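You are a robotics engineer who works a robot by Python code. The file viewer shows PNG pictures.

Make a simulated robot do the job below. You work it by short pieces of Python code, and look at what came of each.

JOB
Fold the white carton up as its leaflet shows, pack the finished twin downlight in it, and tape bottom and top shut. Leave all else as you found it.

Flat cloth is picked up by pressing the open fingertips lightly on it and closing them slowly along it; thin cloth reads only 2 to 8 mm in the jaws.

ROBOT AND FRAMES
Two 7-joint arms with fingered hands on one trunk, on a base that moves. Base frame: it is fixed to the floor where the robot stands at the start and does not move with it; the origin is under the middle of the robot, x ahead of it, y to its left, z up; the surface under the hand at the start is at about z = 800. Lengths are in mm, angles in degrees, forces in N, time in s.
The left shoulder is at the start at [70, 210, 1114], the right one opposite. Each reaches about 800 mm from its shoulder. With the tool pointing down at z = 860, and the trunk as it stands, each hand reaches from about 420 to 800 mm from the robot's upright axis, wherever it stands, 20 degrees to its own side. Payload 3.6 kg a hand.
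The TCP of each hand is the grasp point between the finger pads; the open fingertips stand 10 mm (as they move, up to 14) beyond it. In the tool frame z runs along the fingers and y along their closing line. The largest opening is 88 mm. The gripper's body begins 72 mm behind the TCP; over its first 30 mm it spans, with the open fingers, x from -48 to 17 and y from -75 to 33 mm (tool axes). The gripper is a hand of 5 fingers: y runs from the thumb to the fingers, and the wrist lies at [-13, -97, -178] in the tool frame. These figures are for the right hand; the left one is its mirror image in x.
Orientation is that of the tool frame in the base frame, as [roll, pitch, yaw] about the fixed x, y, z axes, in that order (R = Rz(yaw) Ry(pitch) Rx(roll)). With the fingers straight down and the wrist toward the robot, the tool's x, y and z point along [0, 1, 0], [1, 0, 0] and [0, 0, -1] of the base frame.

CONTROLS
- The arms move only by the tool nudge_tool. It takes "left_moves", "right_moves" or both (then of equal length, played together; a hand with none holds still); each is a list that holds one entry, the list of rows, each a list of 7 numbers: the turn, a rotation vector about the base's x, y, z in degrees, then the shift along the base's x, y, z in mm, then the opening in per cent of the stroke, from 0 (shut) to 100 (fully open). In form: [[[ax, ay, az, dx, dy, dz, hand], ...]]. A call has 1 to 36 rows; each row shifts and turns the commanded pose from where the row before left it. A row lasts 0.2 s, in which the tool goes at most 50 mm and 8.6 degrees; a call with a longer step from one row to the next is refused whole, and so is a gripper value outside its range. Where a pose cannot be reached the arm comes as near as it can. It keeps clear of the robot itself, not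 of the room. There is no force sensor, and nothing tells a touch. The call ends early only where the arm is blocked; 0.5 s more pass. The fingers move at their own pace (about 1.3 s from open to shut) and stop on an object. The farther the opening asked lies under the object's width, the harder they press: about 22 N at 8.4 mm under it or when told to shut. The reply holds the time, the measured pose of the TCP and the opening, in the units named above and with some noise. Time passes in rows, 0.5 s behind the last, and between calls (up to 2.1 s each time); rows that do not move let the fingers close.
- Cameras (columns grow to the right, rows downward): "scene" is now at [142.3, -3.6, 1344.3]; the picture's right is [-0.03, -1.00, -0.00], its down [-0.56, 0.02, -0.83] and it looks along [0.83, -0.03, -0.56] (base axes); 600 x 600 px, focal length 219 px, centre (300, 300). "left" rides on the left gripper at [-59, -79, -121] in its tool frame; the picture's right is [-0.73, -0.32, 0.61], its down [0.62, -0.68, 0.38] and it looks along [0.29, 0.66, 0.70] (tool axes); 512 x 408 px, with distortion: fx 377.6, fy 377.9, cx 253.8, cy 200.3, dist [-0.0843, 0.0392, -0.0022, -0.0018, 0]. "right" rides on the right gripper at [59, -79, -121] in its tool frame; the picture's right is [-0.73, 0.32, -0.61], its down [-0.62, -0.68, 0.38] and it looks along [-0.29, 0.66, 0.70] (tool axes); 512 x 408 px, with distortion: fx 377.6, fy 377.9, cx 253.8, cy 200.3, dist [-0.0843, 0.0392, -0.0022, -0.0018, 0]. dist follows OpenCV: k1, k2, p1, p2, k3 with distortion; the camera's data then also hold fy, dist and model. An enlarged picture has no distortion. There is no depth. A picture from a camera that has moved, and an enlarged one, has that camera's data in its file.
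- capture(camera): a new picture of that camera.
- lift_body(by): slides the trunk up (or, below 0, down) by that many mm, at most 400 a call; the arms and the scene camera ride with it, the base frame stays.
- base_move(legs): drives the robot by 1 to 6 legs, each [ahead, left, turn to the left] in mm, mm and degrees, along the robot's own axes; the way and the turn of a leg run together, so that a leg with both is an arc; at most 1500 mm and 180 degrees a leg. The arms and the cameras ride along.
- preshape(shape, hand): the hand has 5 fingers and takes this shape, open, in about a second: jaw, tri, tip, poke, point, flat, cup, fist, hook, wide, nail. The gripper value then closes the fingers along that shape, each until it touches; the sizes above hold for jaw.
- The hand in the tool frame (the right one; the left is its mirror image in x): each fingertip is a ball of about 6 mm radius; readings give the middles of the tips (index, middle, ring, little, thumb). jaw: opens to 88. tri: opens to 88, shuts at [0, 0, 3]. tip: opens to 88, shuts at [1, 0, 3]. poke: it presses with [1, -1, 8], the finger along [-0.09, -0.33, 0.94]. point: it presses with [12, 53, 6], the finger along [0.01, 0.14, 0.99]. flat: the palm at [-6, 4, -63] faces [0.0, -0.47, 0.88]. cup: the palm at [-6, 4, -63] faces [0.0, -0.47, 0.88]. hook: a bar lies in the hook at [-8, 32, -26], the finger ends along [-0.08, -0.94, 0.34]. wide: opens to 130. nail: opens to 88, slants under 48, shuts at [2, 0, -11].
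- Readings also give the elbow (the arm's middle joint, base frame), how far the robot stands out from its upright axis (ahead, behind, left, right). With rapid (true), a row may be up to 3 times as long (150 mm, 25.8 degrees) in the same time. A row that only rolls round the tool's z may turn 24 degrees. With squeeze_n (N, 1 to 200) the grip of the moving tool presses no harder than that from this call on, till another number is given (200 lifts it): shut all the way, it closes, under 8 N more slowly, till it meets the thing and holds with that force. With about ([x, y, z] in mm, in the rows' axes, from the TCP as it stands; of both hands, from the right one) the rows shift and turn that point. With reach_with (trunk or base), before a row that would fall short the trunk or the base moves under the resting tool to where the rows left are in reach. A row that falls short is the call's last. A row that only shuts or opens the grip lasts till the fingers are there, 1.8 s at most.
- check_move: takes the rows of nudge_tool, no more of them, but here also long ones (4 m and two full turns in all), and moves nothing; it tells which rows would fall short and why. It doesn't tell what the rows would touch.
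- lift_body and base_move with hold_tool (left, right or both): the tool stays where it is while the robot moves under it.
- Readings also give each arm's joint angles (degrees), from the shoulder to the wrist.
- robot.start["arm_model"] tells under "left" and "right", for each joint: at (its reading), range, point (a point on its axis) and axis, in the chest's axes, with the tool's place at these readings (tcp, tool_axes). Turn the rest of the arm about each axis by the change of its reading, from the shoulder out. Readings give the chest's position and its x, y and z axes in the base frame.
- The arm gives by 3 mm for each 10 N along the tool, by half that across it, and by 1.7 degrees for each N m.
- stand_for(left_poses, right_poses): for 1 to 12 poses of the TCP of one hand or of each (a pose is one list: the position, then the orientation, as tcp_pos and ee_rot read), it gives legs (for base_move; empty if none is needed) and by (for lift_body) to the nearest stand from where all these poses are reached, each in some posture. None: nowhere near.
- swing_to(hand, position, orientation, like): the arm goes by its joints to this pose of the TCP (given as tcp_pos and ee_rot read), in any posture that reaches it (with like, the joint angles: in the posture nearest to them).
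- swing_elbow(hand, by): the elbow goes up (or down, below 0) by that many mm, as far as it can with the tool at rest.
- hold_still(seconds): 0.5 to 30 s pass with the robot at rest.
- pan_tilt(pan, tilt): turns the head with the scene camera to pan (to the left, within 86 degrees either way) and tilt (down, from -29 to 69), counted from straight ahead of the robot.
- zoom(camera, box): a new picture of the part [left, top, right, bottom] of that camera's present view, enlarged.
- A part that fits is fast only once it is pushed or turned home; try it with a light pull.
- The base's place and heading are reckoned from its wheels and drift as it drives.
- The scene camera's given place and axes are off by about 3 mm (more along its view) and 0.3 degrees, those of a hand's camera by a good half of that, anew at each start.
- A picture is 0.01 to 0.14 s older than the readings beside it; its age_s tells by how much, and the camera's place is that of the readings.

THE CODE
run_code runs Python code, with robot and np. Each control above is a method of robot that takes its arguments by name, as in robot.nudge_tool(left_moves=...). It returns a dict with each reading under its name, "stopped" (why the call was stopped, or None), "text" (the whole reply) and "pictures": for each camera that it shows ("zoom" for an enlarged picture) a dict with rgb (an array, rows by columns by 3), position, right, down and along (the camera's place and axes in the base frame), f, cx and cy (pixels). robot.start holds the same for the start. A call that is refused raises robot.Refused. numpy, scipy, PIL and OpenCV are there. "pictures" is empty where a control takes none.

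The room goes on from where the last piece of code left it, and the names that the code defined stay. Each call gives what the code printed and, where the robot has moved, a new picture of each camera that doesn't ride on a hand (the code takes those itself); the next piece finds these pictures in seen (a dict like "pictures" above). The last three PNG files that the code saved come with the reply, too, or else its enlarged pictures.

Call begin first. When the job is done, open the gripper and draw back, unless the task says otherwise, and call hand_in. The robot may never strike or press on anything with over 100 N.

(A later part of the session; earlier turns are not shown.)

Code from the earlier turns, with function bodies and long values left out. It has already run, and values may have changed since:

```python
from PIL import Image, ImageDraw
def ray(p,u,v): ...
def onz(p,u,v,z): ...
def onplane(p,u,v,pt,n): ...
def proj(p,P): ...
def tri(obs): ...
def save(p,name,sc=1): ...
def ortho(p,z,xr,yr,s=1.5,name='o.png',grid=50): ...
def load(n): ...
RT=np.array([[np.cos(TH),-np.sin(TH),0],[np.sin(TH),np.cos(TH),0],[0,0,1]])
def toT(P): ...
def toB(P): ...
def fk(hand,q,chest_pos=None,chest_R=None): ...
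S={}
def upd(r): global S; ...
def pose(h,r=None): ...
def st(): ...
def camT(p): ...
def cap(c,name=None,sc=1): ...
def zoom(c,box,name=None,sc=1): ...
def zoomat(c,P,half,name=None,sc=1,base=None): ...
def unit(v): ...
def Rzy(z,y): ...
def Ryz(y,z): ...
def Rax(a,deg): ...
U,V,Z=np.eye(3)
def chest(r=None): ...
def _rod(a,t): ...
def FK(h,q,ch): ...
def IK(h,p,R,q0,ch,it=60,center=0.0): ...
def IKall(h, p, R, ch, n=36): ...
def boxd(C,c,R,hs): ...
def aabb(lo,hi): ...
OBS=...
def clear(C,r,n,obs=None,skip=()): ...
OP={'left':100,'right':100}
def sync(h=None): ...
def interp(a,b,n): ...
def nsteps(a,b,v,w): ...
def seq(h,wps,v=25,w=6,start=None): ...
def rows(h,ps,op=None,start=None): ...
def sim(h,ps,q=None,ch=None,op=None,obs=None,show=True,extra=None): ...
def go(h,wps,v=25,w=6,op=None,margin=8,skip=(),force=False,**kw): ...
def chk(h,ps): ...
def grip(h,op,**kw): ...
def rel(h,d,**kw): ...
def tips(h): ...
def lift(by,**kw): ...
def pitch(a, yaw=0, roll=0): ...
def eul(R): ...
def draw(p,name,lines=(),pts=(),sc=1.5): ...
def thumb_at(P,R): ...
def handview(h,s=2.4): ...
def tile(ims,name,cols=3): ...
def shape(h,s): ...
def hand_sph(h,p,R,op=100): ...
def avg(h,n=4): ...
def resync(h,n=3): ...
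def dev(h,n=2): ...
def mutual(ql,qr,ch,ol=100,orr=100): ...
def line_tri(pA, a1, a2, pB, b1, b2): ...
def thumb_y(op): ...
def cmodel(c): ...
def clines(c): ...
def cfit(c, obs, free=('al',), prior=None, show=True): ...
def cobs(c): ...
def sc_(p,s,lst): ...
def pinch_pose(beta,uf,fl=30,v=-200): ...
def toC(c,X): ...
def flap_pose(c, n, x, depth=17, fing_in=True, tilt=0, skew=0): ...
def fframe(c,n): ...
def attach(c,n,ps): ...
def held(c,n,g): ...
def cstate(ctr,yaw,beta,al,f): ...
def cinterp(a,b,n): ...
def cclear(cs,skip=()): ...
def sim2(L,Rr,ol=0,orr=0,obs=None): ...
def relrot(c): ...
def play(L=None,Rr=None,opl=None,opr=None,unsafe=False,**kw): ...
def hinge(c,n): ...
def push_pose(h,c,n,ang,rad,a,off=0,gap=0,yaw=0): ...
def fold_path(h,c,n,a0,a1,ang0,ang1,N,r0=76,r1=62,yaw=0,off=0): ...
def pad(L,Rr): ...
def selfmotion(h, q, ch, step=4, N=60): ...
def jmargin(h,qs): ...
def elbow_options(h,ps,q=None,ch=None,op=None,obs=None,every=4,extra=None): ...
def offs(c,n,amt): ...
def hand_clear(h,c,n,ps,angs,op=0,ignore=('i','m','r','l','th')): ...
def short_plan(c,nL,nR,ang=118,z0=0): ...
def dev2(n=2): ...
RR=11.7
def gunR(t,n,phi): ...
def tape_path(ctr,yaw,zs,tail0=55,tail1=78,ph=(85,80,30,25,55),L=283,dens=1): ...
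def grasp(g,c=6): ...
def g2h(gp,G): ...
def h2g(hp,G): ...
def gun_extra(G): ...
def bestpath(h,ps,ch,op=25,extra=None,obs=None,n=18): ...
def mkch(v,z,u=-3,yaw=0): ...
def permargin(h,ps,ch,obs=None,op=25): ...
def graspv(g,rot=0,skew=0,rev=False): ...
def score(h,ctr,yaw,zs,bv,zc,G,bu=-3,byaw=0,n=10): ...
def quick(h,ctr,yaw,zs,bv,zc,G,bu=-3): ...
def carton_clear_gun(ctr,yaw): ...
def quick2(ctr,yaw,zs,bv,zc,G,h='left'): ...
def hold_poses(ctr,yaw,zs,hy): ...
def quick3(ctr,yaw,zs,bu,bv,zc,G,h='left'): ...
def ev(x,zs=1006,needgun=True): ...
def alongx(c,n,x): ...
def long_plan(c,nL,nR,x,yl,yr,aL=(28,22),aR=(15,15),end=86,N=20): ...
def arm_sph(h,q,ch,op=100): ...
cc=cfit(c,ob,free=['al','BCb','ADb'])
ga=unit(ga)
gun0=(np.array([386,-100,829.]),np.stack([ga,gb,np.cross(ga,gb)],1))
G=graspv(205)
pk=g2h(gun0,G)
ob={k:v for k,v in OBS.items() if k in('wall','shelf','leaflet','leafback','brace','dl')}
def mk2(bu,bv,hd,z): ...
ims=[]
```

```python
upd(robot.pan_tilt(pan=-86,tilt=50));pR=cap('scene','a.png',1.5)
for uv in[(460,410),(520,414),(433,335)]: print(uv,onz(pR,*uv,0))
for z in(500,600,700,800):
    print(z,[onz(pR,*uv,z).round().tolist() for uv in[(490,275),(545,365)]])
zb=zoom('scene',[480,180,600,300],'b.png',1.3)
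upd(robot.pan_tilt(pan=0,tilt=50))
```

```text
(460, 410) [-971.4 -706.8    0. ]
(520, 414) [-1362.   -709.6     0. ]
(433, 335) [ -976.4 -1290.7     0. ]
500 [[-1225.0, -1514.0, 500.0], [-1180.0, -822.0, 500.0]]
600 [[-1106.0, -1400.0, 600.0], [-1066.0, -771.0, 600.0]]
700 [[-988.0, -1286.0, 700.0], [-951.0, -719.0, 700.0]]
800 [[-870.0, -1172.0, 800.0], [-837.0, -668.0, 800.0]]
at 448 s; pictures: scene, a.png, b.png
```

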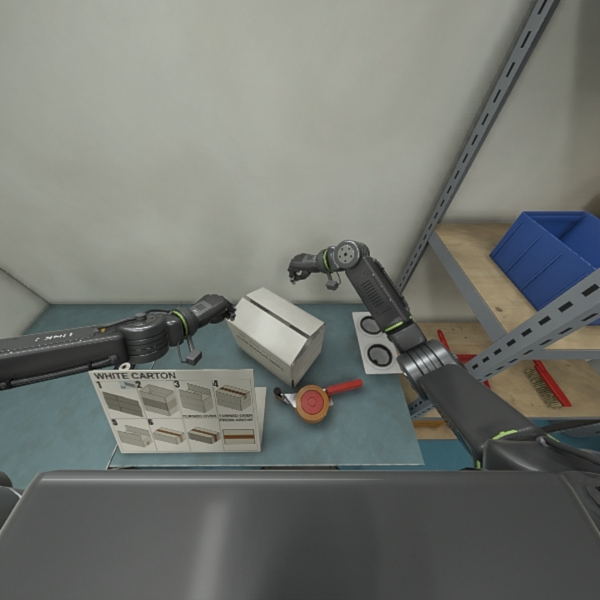

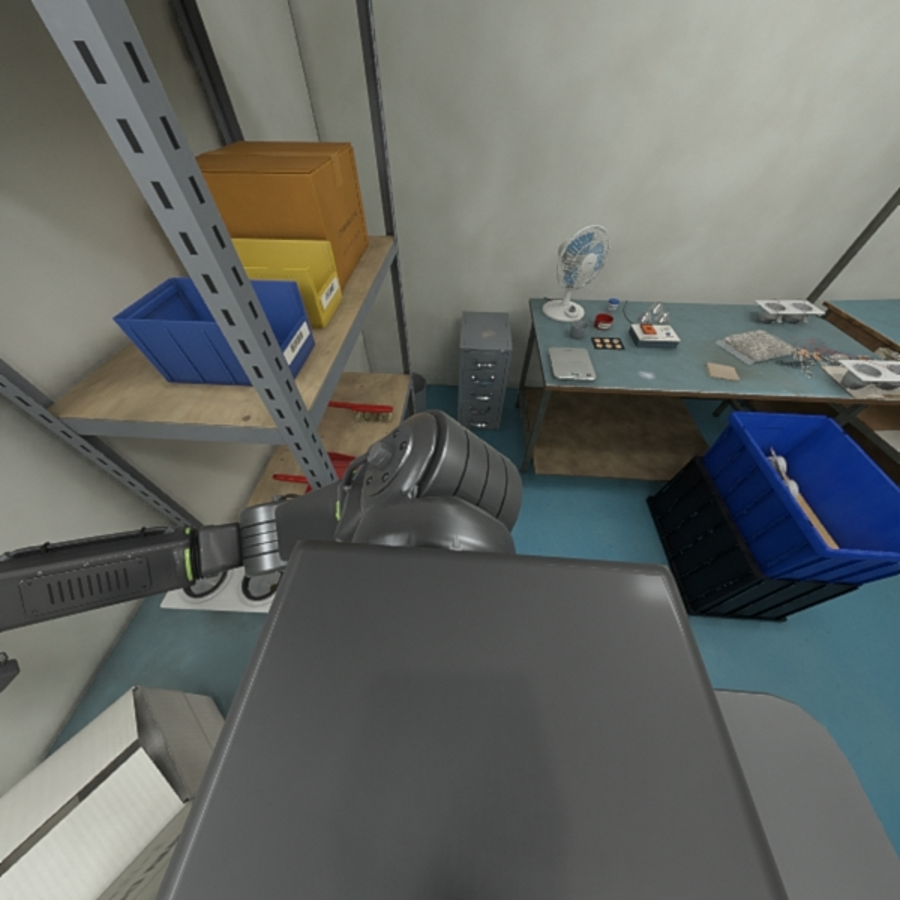

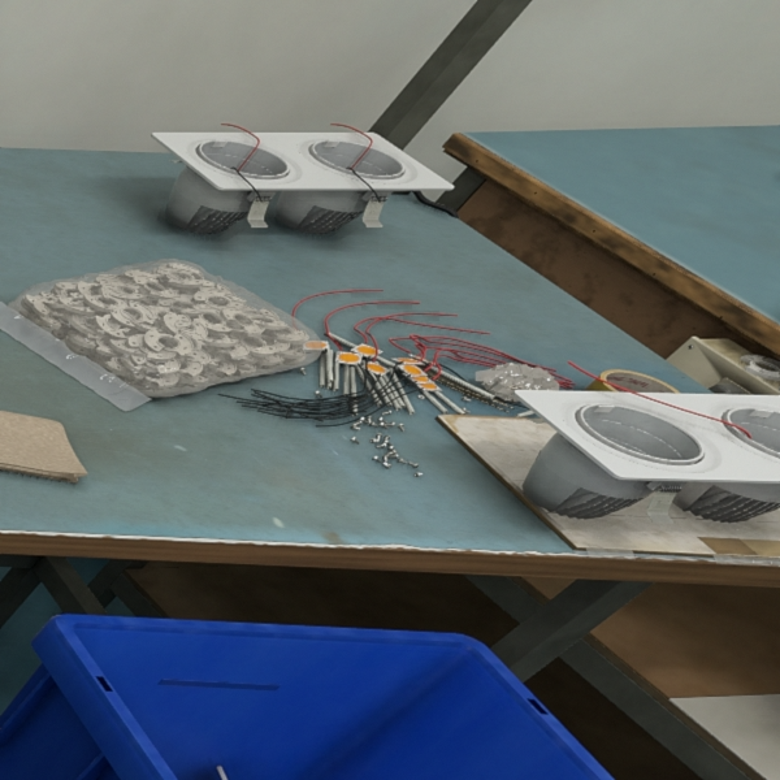

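```python
def base_now():
    x=S['robot x, y, heading'];return toT([x[0],x[1],0])[:2],x[2]-np.degrees(np.arctan2(RT[1,0],RT[0,0]))
def base_to(u,v,hd=0,margin=25,extra={},dry=False,**kw):
    b,h0=base_now();ch=chest();worst={}
    ob=dict(OBS);ob.update({'c'+k:v_ for k,v_ in cobs(cc).items()})
    for f in np.linspace(0,1,12):
        Rr_=Rax(Z,(hd-h0)*f);nb=np.r_[b+(np.array([u,v])-b)*f,0];c2=(nb+Rr_@(ch[0]-np.r_[b,0]),Rr_@ch[1])
        for h in('left','right'):
            q=S[h+'_joint angles'];C,r,n=arm_sph(h,q,c2,OP[h])
            if h in extra:
                t,R,_,_=FK(h,q,c2);e=extra[h];C=np.vstack([C,t+e[:,:3]@R.T]);r=np.r_[r,e[:,3]];n=n+['held']*len(e)
            for k,x in clear(C,r,n,ob).items():
                if (h,k) not in worst or x[0]<worst[h,k][0]: worst[h,k]=x
    low={k:x for k,x in worst.items() if x[0]<70};print('base clear',low)
    if dry: return
    if any(x[0]<margin for x in low.values()): raise RuntimeError('too close')
    d=Rax(Z,-h0)@np.r_[np.array([u,v])-b,0]
    legs=[[float(d[0]),float(d[1]),0.]]
    if abs(hd-h0)>1: legs.append([0.,0.,float(hd-h0)])
    upd(robot.base_move(legs=legs,**kw));sync();st()
print(base_now())
base_to(-120,-260,0)
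```

```text
(array([  26.4, -178.4]), np.float64(-0.20000000000000107))
base clear {('right', 'shelf'): (64, 'fa0')}
left T [ 328.5  -84.1 1150.5] y [0.77, -0.49, 0.42] z [0.35, -0.23, -0.91] open 0.2 jaw q [84, 76, -113, 135, 3, -29, 78] elb [  47.4  240.  1377.3]
right T [ 469.9 -240.7 1138.3] y [0.35, 0.87, 0.33] z [0.13, 0.31, -0.94] open 0.0 jaw q [43, 11, -32, 79, 64, -66, -39] elb [ 174.6 -513.7 1191.5]
base T [-122.5 -257.7] -0.1 chest z 1397.4 t 449.6
at 450 s; pictures: scene
```

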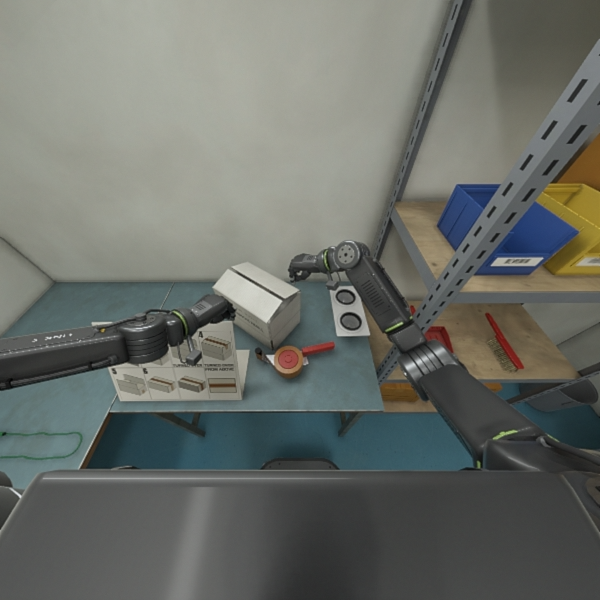

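```python
def allobs(skip=()):
    ob={k:v for k,v in OBS.items() if k not in skip};ob.update({'c'+k:v_ for k,v_ in cobs(cc).items()});return ob
Rp=seq('right',[((330,-440,1160),pitch(15,55)),((200,-560,1160),pitch(15,40))])
qsR,_,_=sim('right',Rp,obs=allobs());print(jmargin('right',qsR))
c2=(chest()[0]-[0,0,100],chest()[1])
Lp=seq('left',[((350,-230,1150),pitch(10,0)),(pk[0]+[0,0,280],pk[1])])
qsL,_,_=sim('left',Lp,obs=allobs());print(jmargin('left',qsL))
ps=seq('left',[pk],start=(pk[0]+[0,0,180],pk[1]))
qs2,_,_=sim('left',ps,q=qsL[-1],ch=c2,obs=allobs(),op=60);print(jmargin('left',qs2))
print(mutual(qsL[-1],qsR[-1],chest()),mutual(qs2[-1],qsR[-1],c2))
print(chk('right',Rp))
```

```text
right 18 rows; unreachable [] 0 | clear {'shelf': (7, 'wrist', 8)} | q [-36, 39, 42, 140, 84, -69, -31]
(4, 4)
left 11 rows; unreachable [] 0 | clear {} | q [92, 4, -114, 91, 55, -76, 112]
(1, 6)
left 8 rows; unreachable [] 0 | clear {'table': (13, 'm', 7), 'roll': (18, 'l', 6), 'handle': (14, 'th', 6), 'roll2': (25, 'thMCP', 7), 'cDC': (68, 'pip3', 1), 'cDCt': (68, 'pip3', 6)} | q [70, -5, -125, 65, 41, -62, 116]
(6, 6)
(147, 'cam', 'i') (167, 'wrist', 'i')
every row is in reach
right fingertips at the last pose, as now bent (base frame): [[289.0, -515.0, 1158.0], [302.0, -524.0, 1158.0], [313.0, -530.0, 1160.0], [323.0, -539.0, 1170.0], [300.0, -512.0, 1165.0]]
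at 450 s; pictures: scene
```

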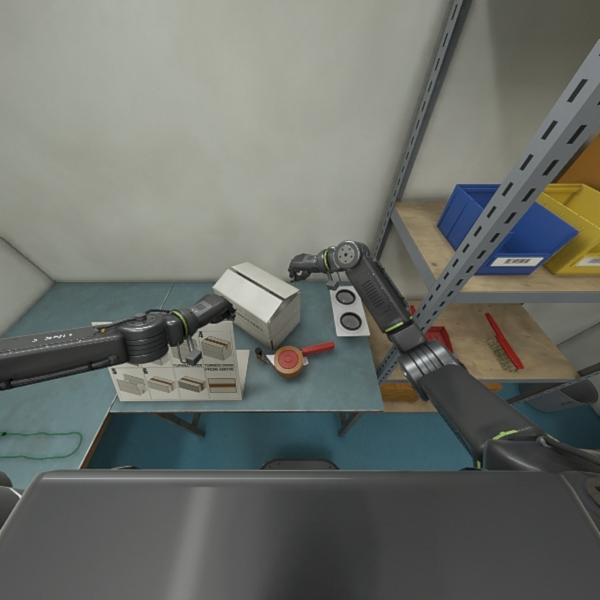

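```python
for wps in ([((340,-300,1130),pitch(40,45)),((270,-400,1100),pitch(50,20)),((240,-500,1060),pitch(50,10))],
            [((340,-280,1130),pitch(45,35)),((250,-400,1080),pitch(50,20)),((230,-520,1050),pitch(40,20))]):
    Rp=seq('right',wps)
    qsR,_,_=sim('right',Rp,obs=allobs());print(jmargin('right',qsR),FK('right',qsR[-1],chest())[2][3])
    print(min(mutual(S['left_joint angles'],q,chest(),0,0)[0] for q in qsR),mutual(qsL[-1],qsR[-1],chest()),mutual(qs2[-1],qsR[-1],c2))
    C,r,n=arm_sph('right',qsR[-1],c2,0);print({k:v for k,v in clear(C,r,n,allobs()).items() if v[0]<120})
```

```text
right 17 rows; unreachable [] 0 | clear {} | q [-45, 25, 2, 126, 40, 8, -21]
(11, 4) [-229.4 -600.3 1180.9]
172 (147, 'cam', 'pip1') (93, 'cam', 'i')
{'shelf': (91, 'l')}
right 20 rows; unreachable [] 0 | clear {} | q [-49, 42, 6, 127, 38, 3, -5]
(13, 4) [-204.9 -676.5 1226.5]
163 (165, 'cam', 'pip1') (102, 'cam', 'i')
{'shelf': (86, 'l')}
at 450 s; pictures: none, as the robot has not moved
```

```python
play(None,Rp);st()
Lp=seq('left',[((350,-230,1120),pitch(12,0)),(pk[0]+[0,0,200],pitch(6,10))])
qsL,_,_=sim('left',Lp,obs=allobs());print(jmargin('left',qsL))
play(Lp);st()
lift(-90);st()
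pL=cap('left','l.png',1.5)
```

```text
left T [ 329.5  -84.2 1150.6] y [0.77, -0.49, 0.42] z [0.35, -0.23, -0.91] open 0.2 jaw q [84, 76, -113, 134, 3, -29, 78] elb [  46.6  243.5 1378.3]
right T [ 231.6 -519.7 1051.2] y [0.72, 0.26, 0.64] z [0.6, 0.23, -0.76] open 0.0 jaw q [-49, 42, 6, 126, 34, 3, -1] elb [-201.4 -679.9 1230. ]
base T [-122.5 -257.6] -0.1 chest z 1397.8 t 454.1
left 13 rows; unreachable [] 0 | clear {} | q [83, 1, -122, 86, 39, -73, 118]
(1, 6)
left T [ 400.8 -307.4 1022.4] y [0.98, 0.17, 0.11] z [0.11, 0.01, -0.99] open 0.2 jaw q [81, 2, -120, 86, 37, -74, 118] elb [ 251.4  -61.6 1342.1]
right T [ 232.  -521.3 1050.5] y [0.72, 0.26, 0.64] z [0.6, 0.23, -0.77] open 0.0 jaw q [-49, 42, 6, 126, 30, 4, 3] elb [-201.2 -677.5 1231.3]
base T [-122.5 -257.6] -0.1 chest z 1401.5 t 458.3
left T [ 401.  -306.9  932.5] y [0.98, 0.17, 0.11] z [0.11, 0.01, -0.99] open 0.2 jaw q [82, 2, -120, 86, 38, -73, 118] elb [ 250.8  -65.2 1252. ]
right T [ 232.  -521.6  960.5] y [0.72, 0.26, 0.64] z [0.6, 0.23, -0.77] open 0.0 jaw q [-49, 42, 6, 126, 26, 3, 7] elb [-203.8 -676.2 1138.3]
base T [-122.5 -257.6] -0.1 chest z 1310.8 t 460.1
at 460 s; pictures: scene, l.png
```

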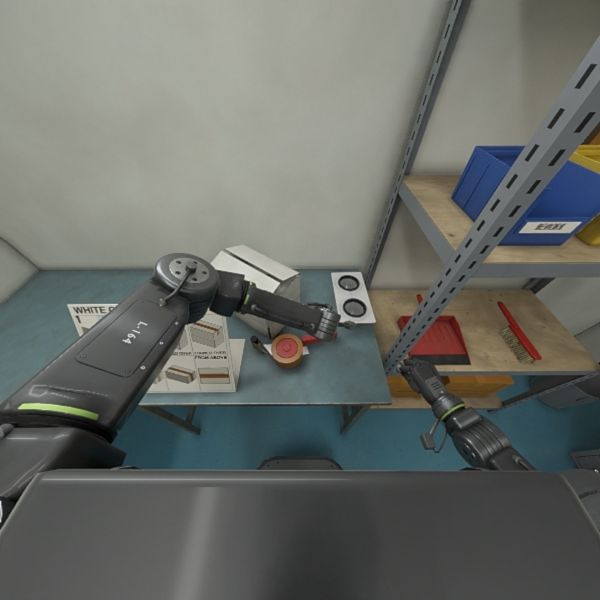

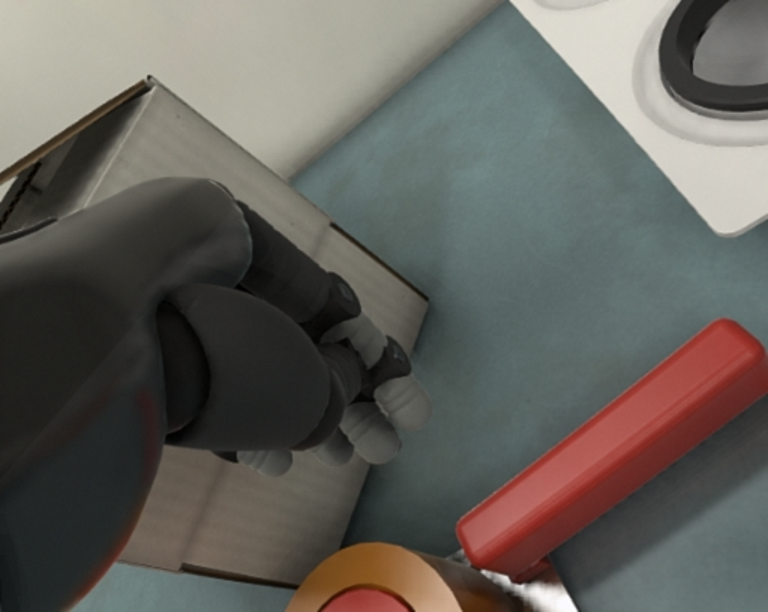

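```python
def circ(ca,cb,c,r,n=36):
    t=np.linspace(0,2*np.pi,n+1);return np.c_[ca+r*np.cos(t),cb+r*np.sin(t),np.full(n+1,c)]
def glines(g):
    L=[]
    for c in(-16,16): L.append(np.array([[164,25,c],[290,25,c],[290,47,c],[164,47,c],[164,25,c]],float))
    for a in(164,290):
        for b in(25,47): L.append(np.array([[a,b,-16],[a,b,16]],float))
    L+=[circ(0,0,-25,RR),circ(0,0,25,RR),circ(103,60,-24,53),circ(103,60,24,53),circ(103,60,-26,36)]
    L.append(np.array([[11.5,26.5,-26],[11.5,26.5,26]]))
    return [g[0]+l@g[1].T for l in L]
go('left',[((385,-285,935),pitch(0,14))],op=55)
pL=cap('left');draw(pL,'l.png',glines(gun0)+clines(cc),sc=2)
z=zoomat('scene',np.array([385,-230,830.]),45);draw(z,'a.png',glines(gun0),sc=1.5)
```

```text
at 461 s; pictures: scene, l.png, a.png
```

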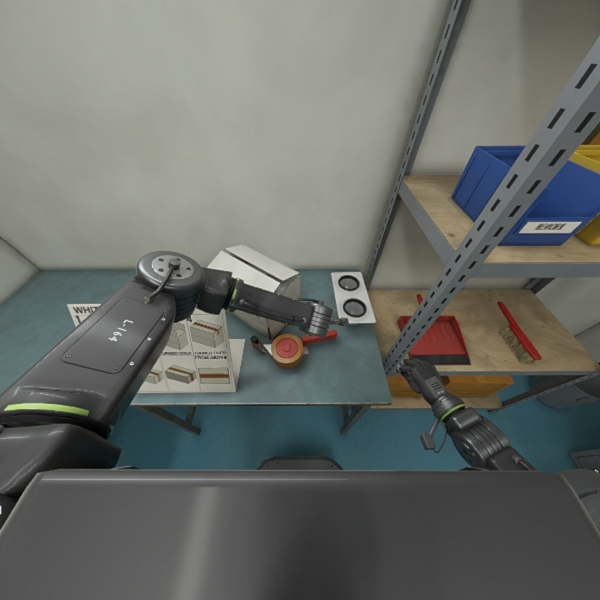

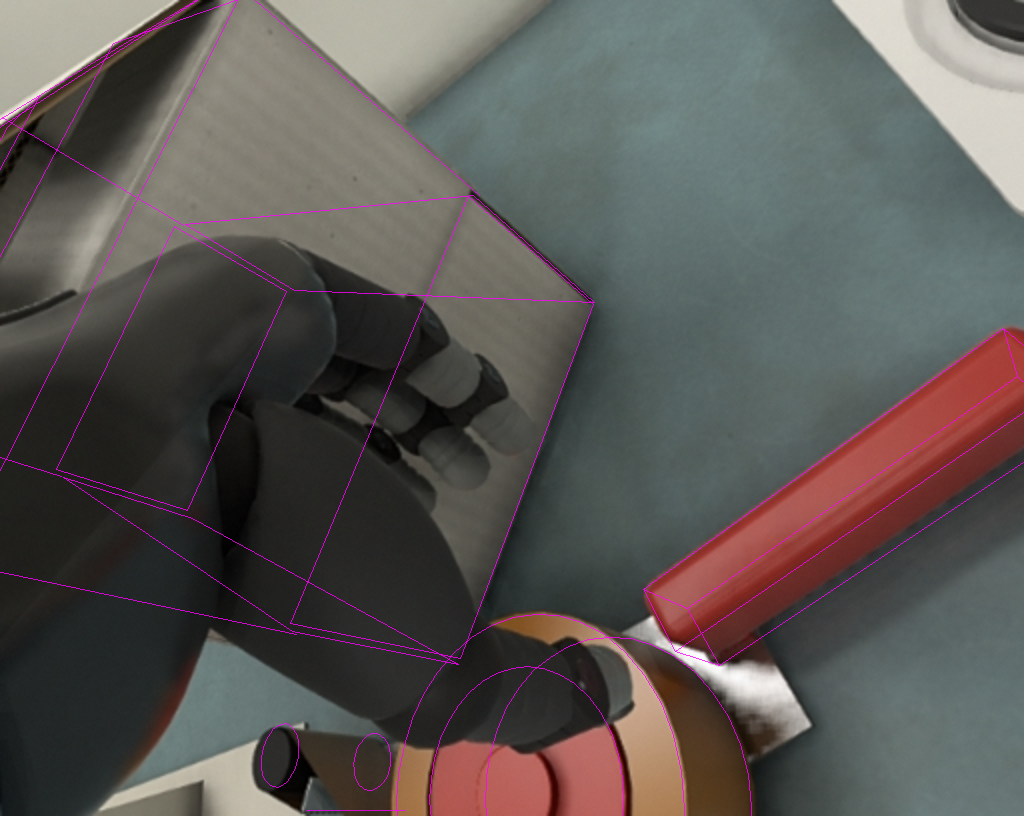

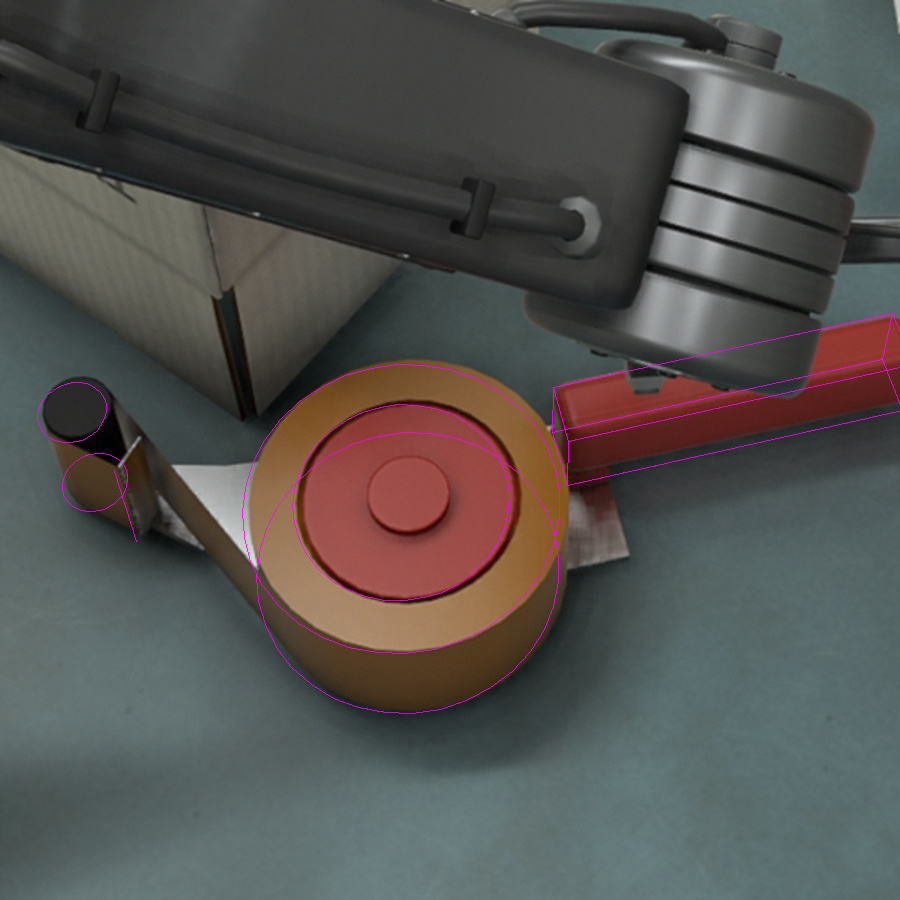

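```python
gun0=(gun0[0]+np.array([0.5,-1,0]),gun0[1])
G=(np.array([203,36,3.]),np.diag([-1.,-1,1]));pk=g2h(gun0,G)
go('left',[(pk[0]+[0,0,60],pk[1])],op=55)
go('left',[pk],v=12,skip=('handle',),op=55)
print('free',dev('left',3))
pL=cap('left');draw(pL,'l.png',glines(gun0),sc=1.5)
grip('left',0,squeeze_n=200);print(S['left_opening'],np.round(S['left_fingertips'],1).tolist());print(dev('left',3))
pL=cap('left');draw(pL,'b.png',glines(gun0),sc=1.5)
```

```text
free (array([0.8, 1.6, 0.3]), array([0.1, 0.2, 0.1]))
13.9 [[-4.6, 13.1, 3.0], [9.0, 13.1, 2.5], [23.5, 13.3, -0.6], [36.6, 13.3, -10.6], [-1.3, -16.0, 2.3]]
(array([1. , 1.7, 0.1]), array([0.1, 0.3, 0.1]))
at 469 s; pictures: scene, l.png, b.png
```

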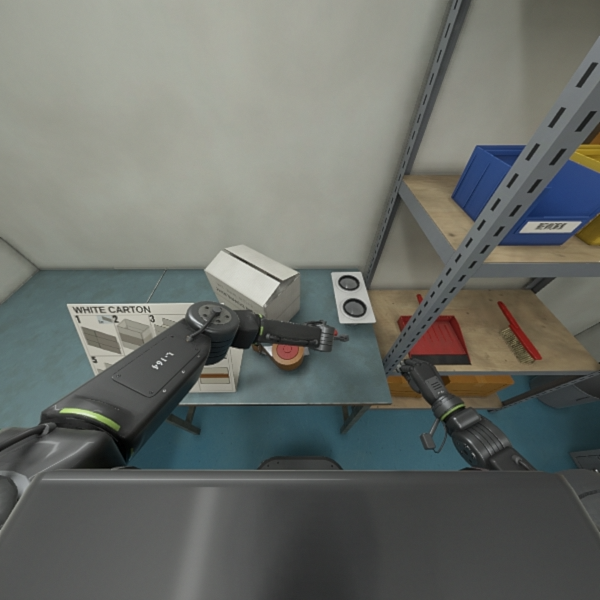

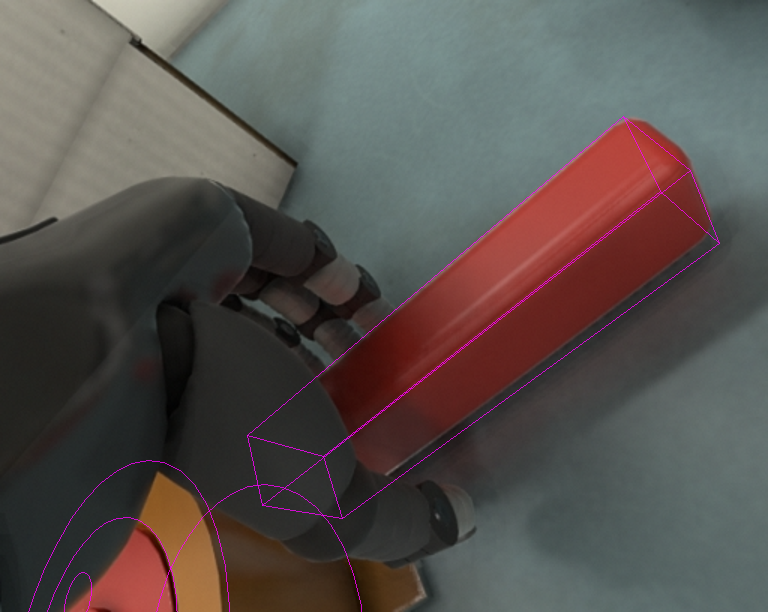

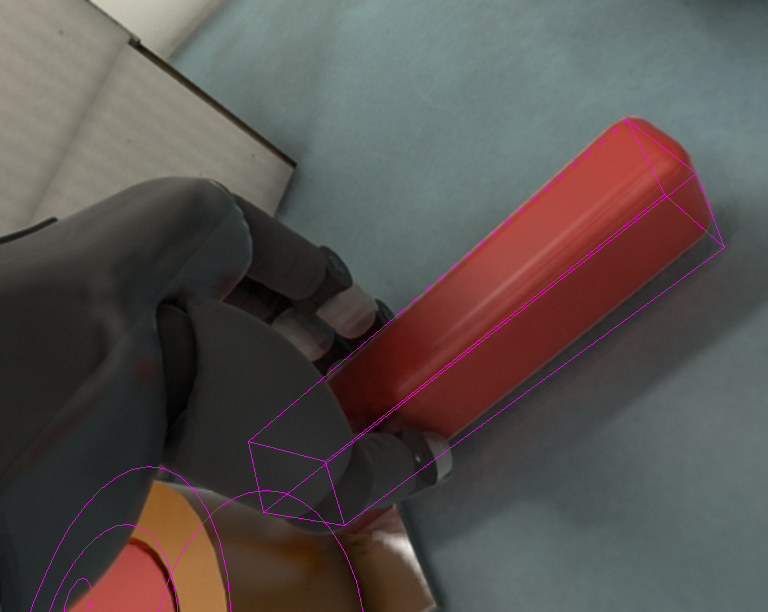

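```python
rel('left',[0,0,20],v=5,skip=('handle','roll','roll2'))
print(S['left_opening'],np.round(S['left_fingertips'],1).tolist());print(dev('left',3))
g=h2g(pose('left'),G)
pL=cap('left');draw(pL,'b.png',glines(g),sc=1.5)
z=zoomat('scene',np.array([385,-230,850.]),45);draw(z,'a.png',glines(g),sc=1.3)
```

```text
13.3 [[-4.6, 13.1, 3.0], [9.0, 13.1, 2.5], [23.0, 12.2, 0.2], [33.9, 10.8, -9.8], [-1.5, -15.3, 3.5]]
(array([ 0.4,  0.8, -0.6]), array([-0. ,  0. ,  0.1]))
at 472 s; pictures: scene, b.png, a.png
```

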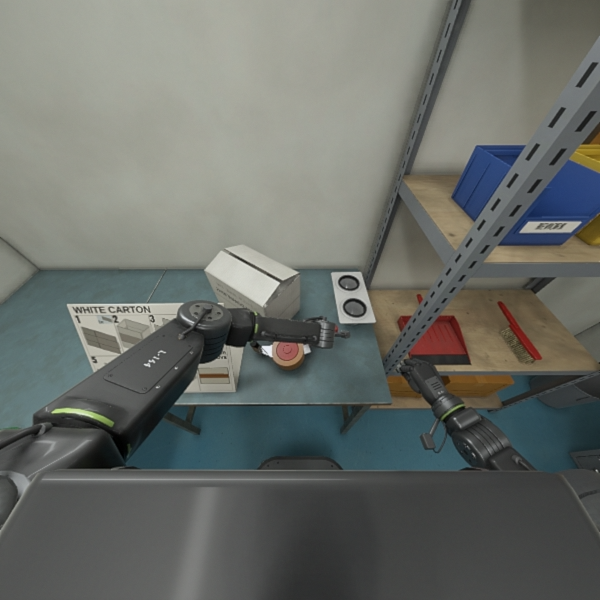

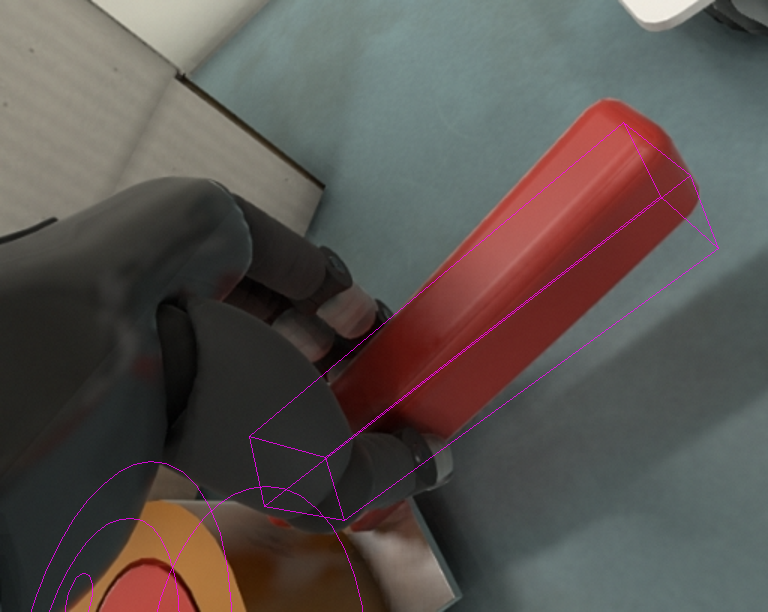

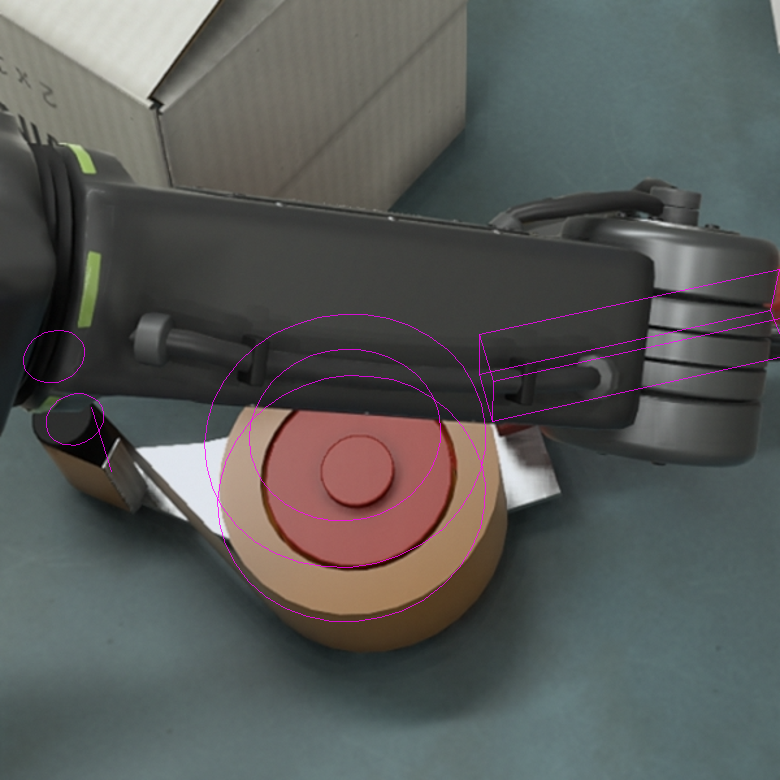

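```python
rel('left',[0,0,-19.5],v=5,skip=('handle','roll','roll2'))
grip('left',55)
rel('left',[0,0,140],v=20,skip=('handle','roll','roll2'))
z=zoomat('scene',np.array([385,-230,830.]),45);draw(z,'a.png',glines(gun0),sc=1.3)
for sh in('cup','flat','fist','wide','tri','point','poke'):
    shape('left',sh)
    for op in(100,66,33,0):
        grip('left',op);print(sh,op,S['left_opening'],np.round(S['left_fingertips']).astype(int).tolist())
shape('left','jaw')
```

```text
cup 100 59.9 [[-16, 82, -24], [8, 92, -19], [32, 85, -24], [54, 64, -33], [-45, 35, -29]]
cup 66 39.2 [[-15, 75, -16], [8, 83, -10], [31, 75, -14], [52, 58, -26], [-46, 34, -29]]
cup 33 20.5 [[-14, 65, -7], [8, 72, -1], [30, 65, -5], [50, 49, -20], [-45, 33, -29]]
cup 0 0.1 [[-9, 28, 1], [8, 28, 7], [24, 26, 2], [42, 16, -13], [-45, 33, -29]]
flat 100 80.8 [[-10, 80, -20], [9, 89, -16], [27, 82, -20], [46, 62, -30], [-33, 47, -39]]
flat 66 80.8 [[-10, 80, -20], [9, 89, -16], [27, 82, -20], [46, 62, -30], [-35, 47, -40]]
flat 33 80.8 [[-10, 80, -20], [9, 89, -16], [27, 82, -20], [46, 62, -30], [-35, 47, -40]]
flat 0 80.8 [[-10, 80, -20], [9, 89, -16], [27, 82, -20], [46, 62, -30], [-35, 47, -40]]
fist 100 0.0 [[-5, -6, -48], [8, -6, -49], [21, -8, -52], [30, -9, -56], [-16, 14, -16]]
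fist 66 0.0 [[-5, -5, -49], [8, -6, -49], [21, -8, -52], [30, -9, -56], [-16, 16, -17]]
fist 33 0.0 [[-5, -5, -49], [8, -6, -49], [21, -8, -52], [30, -9, -56], [-16, 16, -17]]
fist 0 0.0 [[-5, -5, -49], [8, -6, -49], [21, -8, -52], [30, -9, -56], [-16, 16, -17]]
wide 100 129.7 [[-5, 70, -12], [9, 70, -11], [22, 71, -15], [38, 64, -30], [0, -72, -14]]
wide 66 83.3 [[-4, 48, 3], [8, 50, 3], [23, 49, -1], [36, 48, -16], [-1, -50, 1]]
wide 33 42.7 [[-5, 27, 4], [10, 28, 3], [24, 28, 2], [36, 30, -10], [1, -28, 3]]
wide 0 0.0 [[-7, 2, 3], [11, 0, 2], [23, 3, -1], [36, 4, -11], [2, 3, 0]]
tri 100 82.0 [[-7, 49, 3], [7, 50, 3], [22, -6, -46], [30, -8, -51], [-1, -50, 1]]
tri 66 56.9 [[-8, 35, 3], [8, 34, 3], [22, -6, -46], [30, -8, -53], [0, -36, 2]]
tri 33 28.5 [[-8, 20, 3], [8, 19, 3], [22, -6, -46], [31, -6, -52], [-1, -20, 2]]
tri 0 0.0 [[-7, -2, 2], [8, 2, 2], [21, -6, -50], [30, -6, -54], [0, 2, 0]]
point 100 0.0 [[-12, 53, 0], [8, -6, -48], [20, -8, -51], [31, -8, -57], [-16, 26, -22]]
point 66 0.0 [[-12, 53, 0], [8, -6, -48], [20, -8, -51], [31, -8, -57], [-16, 26, -22]]
point 33 0.0 [[-12, 53, 0], [8, -6, -48], [20, -8, -51], [31, -8, -57], [-16, 26, -22]]
point 0 0.0 [[-12, 53, 0], [8, -6, -48], [20, -8, -51], [31, -8, -57], [-16, 26, -22]]
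poke 100 0.0 [[-2, 3, 3], [7, -3, -40], [22, -6, -48], [32, -7, -52], [-7, -1, -35]]
poke 66 0.0 [[-3, 0, 2], [7, -3, -40], [22, -6, -48], [32, -7, -52], [-5, -4, -34]]
poke 33 0.0 [[-3, 0, 2], [7, -3, -40], [22, -6, -48], [32, -7, -52], [-5, -4, -34]]
poke 0 0.0 [[-3, 0, 2], [7, -3, -40], [22, -6, -48], [32, -7, -52], [-5, -4, -34]]
at 552 s; pictures: scene, a.png
```

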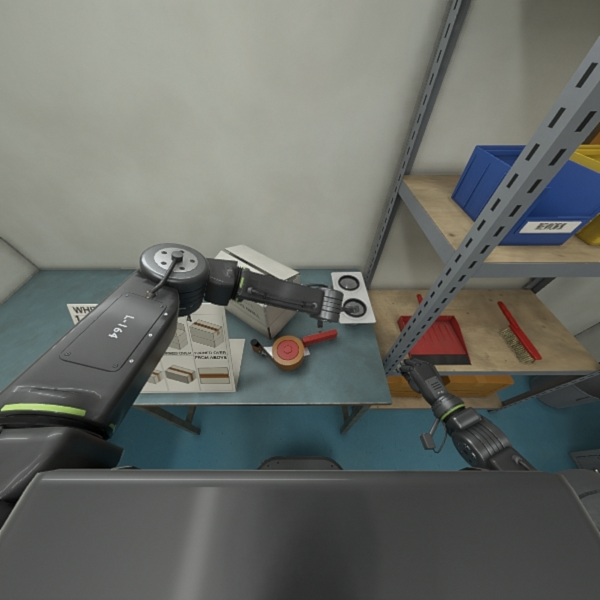

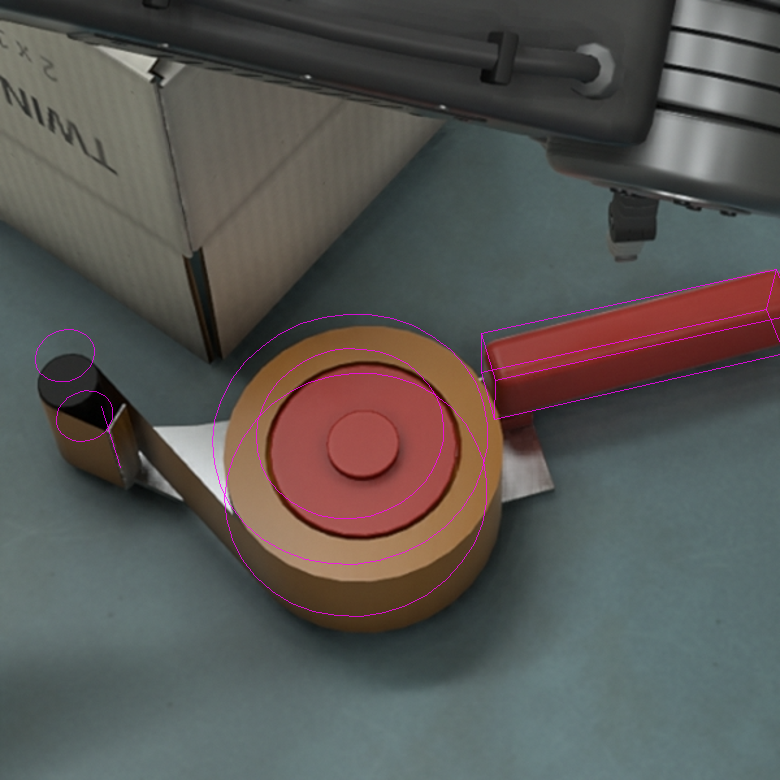

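```python
print(onz(z,68/1.3,382/1.3,855),onz(z,362/1.3,445/1.3,861),onz(z,487/1.3,343/1.3,845),onz(z,497/1.3,377/1.3,845))
shape('left','hook');grip('left',100)
go('left',[((385,-330,930),pitch(28,16))],skip=('handle',))
st()
pR=cap('right','r.png',1.5)
z=zoomat('scene',np.array([385,-250,830.]),50,'a.png',1.3)
pL=cap('left','l.png',1.5)
```

```text
[ 374.2 -104.   855. ] [ 343.9 -220.5  861. ] [ 397.1 -268.3  845. ] [ 381.6 -272.2  845. ]
model: unreachable [(4, 5, 3)] 1 left hand would fall short: row 5 (row 5: joint 2, 3, 6 at its end (1 is at the shoulder); short by 3.0 mm and 2.0 degrees; the last pose is in reach with the trunk moved by -300.0 mm; with reach_with the robot looks for a place from which the rows are in reach)
left fingertips at the last pose, as now bent (base frame): [[455.0, -257.0, 955.0], [453.0, -241.0, 952.0], [441.0, -230.0, 954.0], [422.0, -222.0, 961.0], [472.0, -287.0, 980.0]]
Traceback (most recent call last):
  File "code117", line 3, in <module>
    go('left',[((385,-330,930),pitch(28,16))],skip=('handle',))
    ~~^^^^^^^^^^^^^^^^^^^^^^^^^^^^^^^^^^^^^^^^^^^^^^^^^^^^^^^^^
RuntimeError: unreachable
at 554 s; pictures: scene
```

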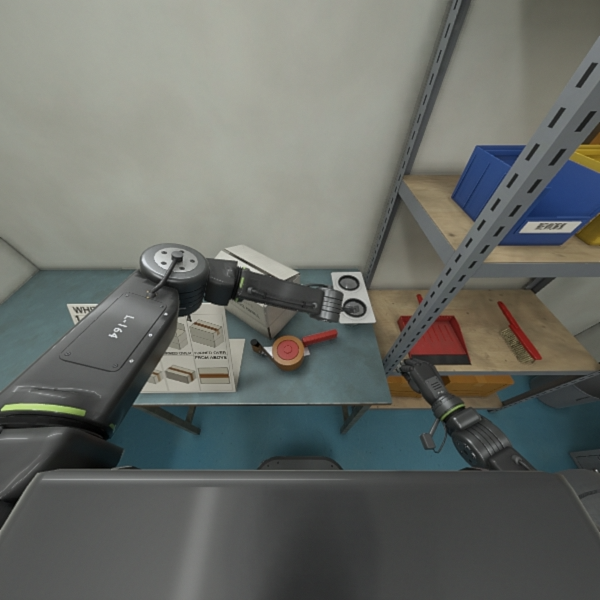

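```python
def mkgun(p,ang):
    a=np.array([np.cos(np.radians(ang)),np.sin(np.radians(ang)),0]);b=np.array([a[1],-a[0],0]);return np.array(p,float),np.stack([a,b,np.cross(a,b)],1)
gun1=mkgun((374.3,-104.7,829),np.degrees(np.arctan2(ga[1],ga[0]))+1.8)
def hookg(g=215,rot=-55,yz=(14,-45)):
    R=graspv(g,rot)[1];return np.array([g,36,-1.])-R@np.array([0,yz[0],yz[1]]),R
GL=hookg(215,-62);print(GL)
def rollg(ang=0,c=-12):
    R=Rax(Z,ang)@np.diag([-1.,-1,1]);return np.array([103,60,c],float),R
ob={k:v for k,v in allobs().items() if k not in('roll','roll2','roller','handle','tape')}
def bestq(h,p,R,ch,op=50,n=24,obs=None,extra=None,near=None):
    best=None
    for q,m,e in IKall(h,p,R,ch,n):
        C,r,nn=arm_sph(h,q,ch,op)
        if extra is not None: C=np.vstack([C,p+extra[:,:3]@R.T]);r=np.r_[r,extra[:,3]];nn=nn+['held']*len(extra)
        cl=clear(C,r,nn,obs or ob);k=min(cl,key=lambda k:cl[k][0]);sc=min(2*jmargin(h,[q])[0],cl[k][0])
        if near is not None: sc-=0.05*np.abs(q-near).max()
        if best is None or sc>best[0]: best=(sc,jmargin(h,[q]),k,cl[k],q)
    return best
ch=chest()
for ang in(0,-25,25):
    b=bestq('right',*g2h(gun1,rollg(ang)),ch,100);print(ang,g2h(gun1,rollg(ang))[1][:,1],b and (b[:4],b[4].round()))
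res=[]
for yaw in(-15,5,20):
  for tilt in(0,25):
    for phi in(90,115):
      for hub in((380,-300,1020),(330,-280,1020)):
        R=Rax(Z,yaw)@Rax(V,tilt)@gunR(V,Z,phi);g=(np.array(hub)-R@np.array([103,60,0.]),R)
        bl=bestq('left',*g2h(g,GL),ch);br=bestq('right',*g2h(g,rollg(0)),ch,100,extra=gun_extra(rollg(0)))
        if bl and br: res.append((min(bl[0],br[0]),yaw,tilt,phi,hub,bl[1:4],bl[4].round().tolist(),br[1:4],br[4].round().tolist(),mutual(bl[4],br[4],ch,50,100)))
for r in sorted(res,key=lambda r:-r[0])[:8]: print(r)
```

```text
(array([215. ,  82.3,   7.8]), array([[-1. ,  0. ,  0. ],
       [ 0. , -0.5,  0.9],
       [ 0. ,  0.9,  0.5]]))
0 [1.  0.3 0. ] ((31, (18, 3), 'table', (31, 'm')), array([  75.,    6., -129.,   87.,   25.,  -53.,  108.]))
-25 [0.8 0.7 0. ] ((31, (17, 3), 'table', (31, 'm')), array([  77.,   10., -130.,   87.,   21.,  -33.,   90.]))
25 [ 1.  -0.2  0. ] ((24, (12, 6), 'table', (31, 'm')), array([  72.,   -0., -126.,   82., -146.,   69.,  -57.]))
(60, -15, 0, 90, (380, -300, 1020), ((30, 4), 'cBCb', (111, 'pip3')), [11.0, 11.0, -33.0, 114.0, 19.0, -26.0, 88.0], ((31, 4), 'cDC', (62, 'held')), [14.0, 29.0, -60.0, 113.0, -60.0, -41.0, -6.0], (21, 'palm2', 'l'))
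(58, 5, 0, 90, (380, -300, 1020), ((29, 4), 'cBCb', (112, 'pip3')), [8.0, 6.0, -40.0, 115.0, -33.0, -37.0, 129.0], ((31, 4), 'cDC', (69, 'held')), [60.0, 43.0, -112.0, 113.0, -67.0, -48.0, 36.0], (21, 'palm2', 'l'))
(46, 20, 0, 90, (380, -300, 1020), ((23, 2), 'cBCb', (116, 'pip3')), [9.0, -0.0, -45.0, 112.0, 123.0, 50.0, -38.0], ((36, 4), 'cDC', (78, 'held')), [46.0, 50.0, -90.0, 108.0, 74.0, 23.0, -111.0], (21, 'palm2', 'l'))
(44, 5, 0, 115, (330, -280, 1020), ((22, 4), 'cADb', (156, 'pip3')), [7.0, 3.0, -47.0, 122.0, -33.0, -55.0, 101.0], ((33, 4), 'cDC', (70, 'held')), [19.0, 40.0, -74.0, 111.0, 79.0, 40.0, -120.0], (21, 'palm2', 'l'))
(44, 20, 0, 90, (330, -280, 1020), ((22, 4), 'cADb', (139, 'pip3')), [1.0, 5.0, -48.0, 122.0, 121.0, 52.0, -38.0], ((28, 4), 'cDC', (96, 'held')), [60.0, 48.0, -114.0, 116.0, 95.0, 38.0, -131.0], (21, 'palm2', 'l'))
(42, -15, 25, 90, (380, -300, 1020), ((35, 6), 'cBCb', (89, 'pp2')), [42.0, 24.0, -56.0, 107.0, 23.0, -46.0, 129.0], ((21, 4), 'cDC', (79, 'held')), [37.0, 36.0, -74.0, 123.0, -17.0, -58.0, -5.0], (21, 'palm2', 'l'))
(40, -15, 25, 115, (330, -280, 1020), ((26, 6), 'leaflet', (125, 'fa0')), [67.0, 29.0, -86.0, 117.0, 23.0, -55.0, 138.0], ((20, 4), 'cDC', (66, 'held')), [13.0, 28.0, -65.0, 124.0, -49.0, -56.0, 15.0], (21, 'palm2', 'l'))
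(40, 5, 0, 115, (380, -300, 1020), ((23, 6), 'cBCb', (134, 'pip3')), [23.0, 6.0, -54.0, 111.0, -30.0, -58.0, 114.0], ((20, 6), 'cDC', (40, 'held')), [54.0, 40.0, -111.0, 105.0, 96.0, 61.0, -112.0], (21, 'palm2', 'l'))
at 554 s; pictures: none, as the robot has not moved
```

```python
Rh=Rax(Z,-15)@gunR(V,Z,90);gH=(np.array([370,-300,1020.])-Rh@np.array([103,60,0.]),Rh)
hl=g2h(gH,GL);print(hl[0],hl[1].round(2))
wait=(np.array([350,-80,1190.]),hl[1])
st()
Lp=seq('left',[((380,-270,1080),pitch(10,0)),((360,-150,1170),pitch(15,-20,-30)),wait])
qsL,_,_=sim('left',Lp,obs=ob);print(jmargin('left',qsL),FK('left',qsL[-1],chest())[2][3])
GRl=rollg(-15,-13);pr=g2h(gun1,GRl);print(pr[0])
Rp=seq('right',[((260,-420,1000),pitch(30,25)),(pr[0]+[0,0,120],pr[1]),pr])
qsR,_,_=sim('right',Rp,obs=ob,op=100);print(jmargin('right',qsR),FK('right',qsR[-1],chest())[2][3])
print(min(mutual(qsL[-1],q,chest(),100,100) for q in qsR))
```

```text
[ 371.7 -323.6 1132. ] [[-0.   1.   0.2]
 [-0.   0.2 -1. ]
 [-1.  -0.   0. ]]
left T [ 400.3 -306.5  966.1] y [0.97, 0.24, -0.0] z [-0.0, 0.0, -1.0] open 39.6 hook q [84, 4, -114, 88, 48, -76, 113] elb [ 251.6  -55.1 1269.5]
right T [ 232.2 -522.4  959.2] y [0.72, 0.26, 0.64] z [0.6, 0.23, -0.77] open 0.0 jaw q [-49, 42, 6, 126, 26, 3, 7] elb [-203.  -677.8 1141.7]
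base T [-122.5 -257.6] -0.1 chest z 1308.8 t 553.9
left 23 rows; unreachable [] 0 | clear {'cADb': (60, 'l', 1), 'cDC': (56, 'l', 0), 'cDCb': (58, 'l', 0), 'cBCb': (59, 'l', 1)} | q [27, 81, -51, 126, 88, 14, 72]
(3, 6) [  -3.7  248.6 1256.4]
[ 344.3 -220.1  842. ]
right 19 rows; unreachable [] 0 | clear {'table': (32, 'm', 18), 'shelf': (67, 'l', 0), 'cAD': (42, 'i', 13), 'cADb': (44, 'pip1', 13), 'cADt': (42, 'i', 16), 'cDC': (37, 'i', 13), 'cDCb': (41, 'pip1', 13), 'cDCt': (37, 'i', 16)} | q [21, 10, -53, 88, 9, -59, 24]
(1, 6) [  76.  -501.5 1030.4]
(132, 'th', 'cam')
at 554 s; pictures: none, as the robot has not moved
```

```python
for k in('roll','roll2','roller','handle','tape'):
    pass
OBS_gun={k:OBS[k] for k in('roll','roll2','roller','handle','tape')}
play(Lp);st()
shape('right','wide');grip('right',100)
Rp=seq('right',[((260,-400,960),pitch(32,25)),(pr[0]+[-10,-10,75],Rax(pr[1][:,0],-12)@pr[1])])
print((Rax(pr[1][:,0],-12)@pr[1])[:,2])
qsR,_,_=sim('right',Rp,obs=allobs(),op=100);print(jmargin('right',qsR),FK('right',qsR[-1],chest())[2][3])
play(None,Rp);st()
pR=cap('right');draw(pR,'r.png',glines(gun1),sc=1.5)
```

```text
off left [-0.8  2.3  0.8] [ 0.3 -0.1 -0. ]
left T [ 349.2  -77.7 1190.8] y [0.97, 0.22, 0.0] z [0.22, -0.97, -0.0] open 39.6 hook q [-1, 71, -17, 127, 61, 2, 94] elb [ -25.   239.6 1205.7]
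right T [ 231.9 -520.8  959.6] y [0.72, 0.27, 0.64] z [0.6, 0.23, -0.77] open 0.0 jaw q [-49, 42, 6, 126, 21, 3, 12] elb [-201.7 -675.8 1137.9]
base T [-122.5 -257.6] -0.1 chest z 1310.8 t 559.3
[ 0.2  0.1 -1. ]
right 13 rows; unreachable [] 0 | clear {'roll': (43, 'th', 12), 'roll2': (46, 'th', 12), 'tape': (66, 'i', 12), 'cAD': (57, 'i', 12), 'cADt': (66, 'i', 12), 'cDC': (52, 'i', 12), 'cDCt': (60, 'i', 12)} | q [3, 2, -33, 107, 1, -60, 3]
(12, 4) [ -11.2 -464.7 1006. ]
left T [ 349.   -77.7 1190.8] y [0.97, 0.22, -0.0] z [0.22, -0.97, -0.0] open 39.6 hook q [-1, 71, -16, 127, 61, 2, 93] elb [ -22.9  236.5 1204.3]
right T [ 335.5 -228.2  916.2] y [0.84, 0.5, 0.21] z [0.18, 0.1, -0.98] open 129.9 wide q [8, 9, -40, 107, 1, -59, 13] elb [  11.8 -495.7 1011.1]
base T [-122.5 -257.6] -0.1 chest z 1311.5 t 564.5
at 564 s; pictures: scene, r.png
```

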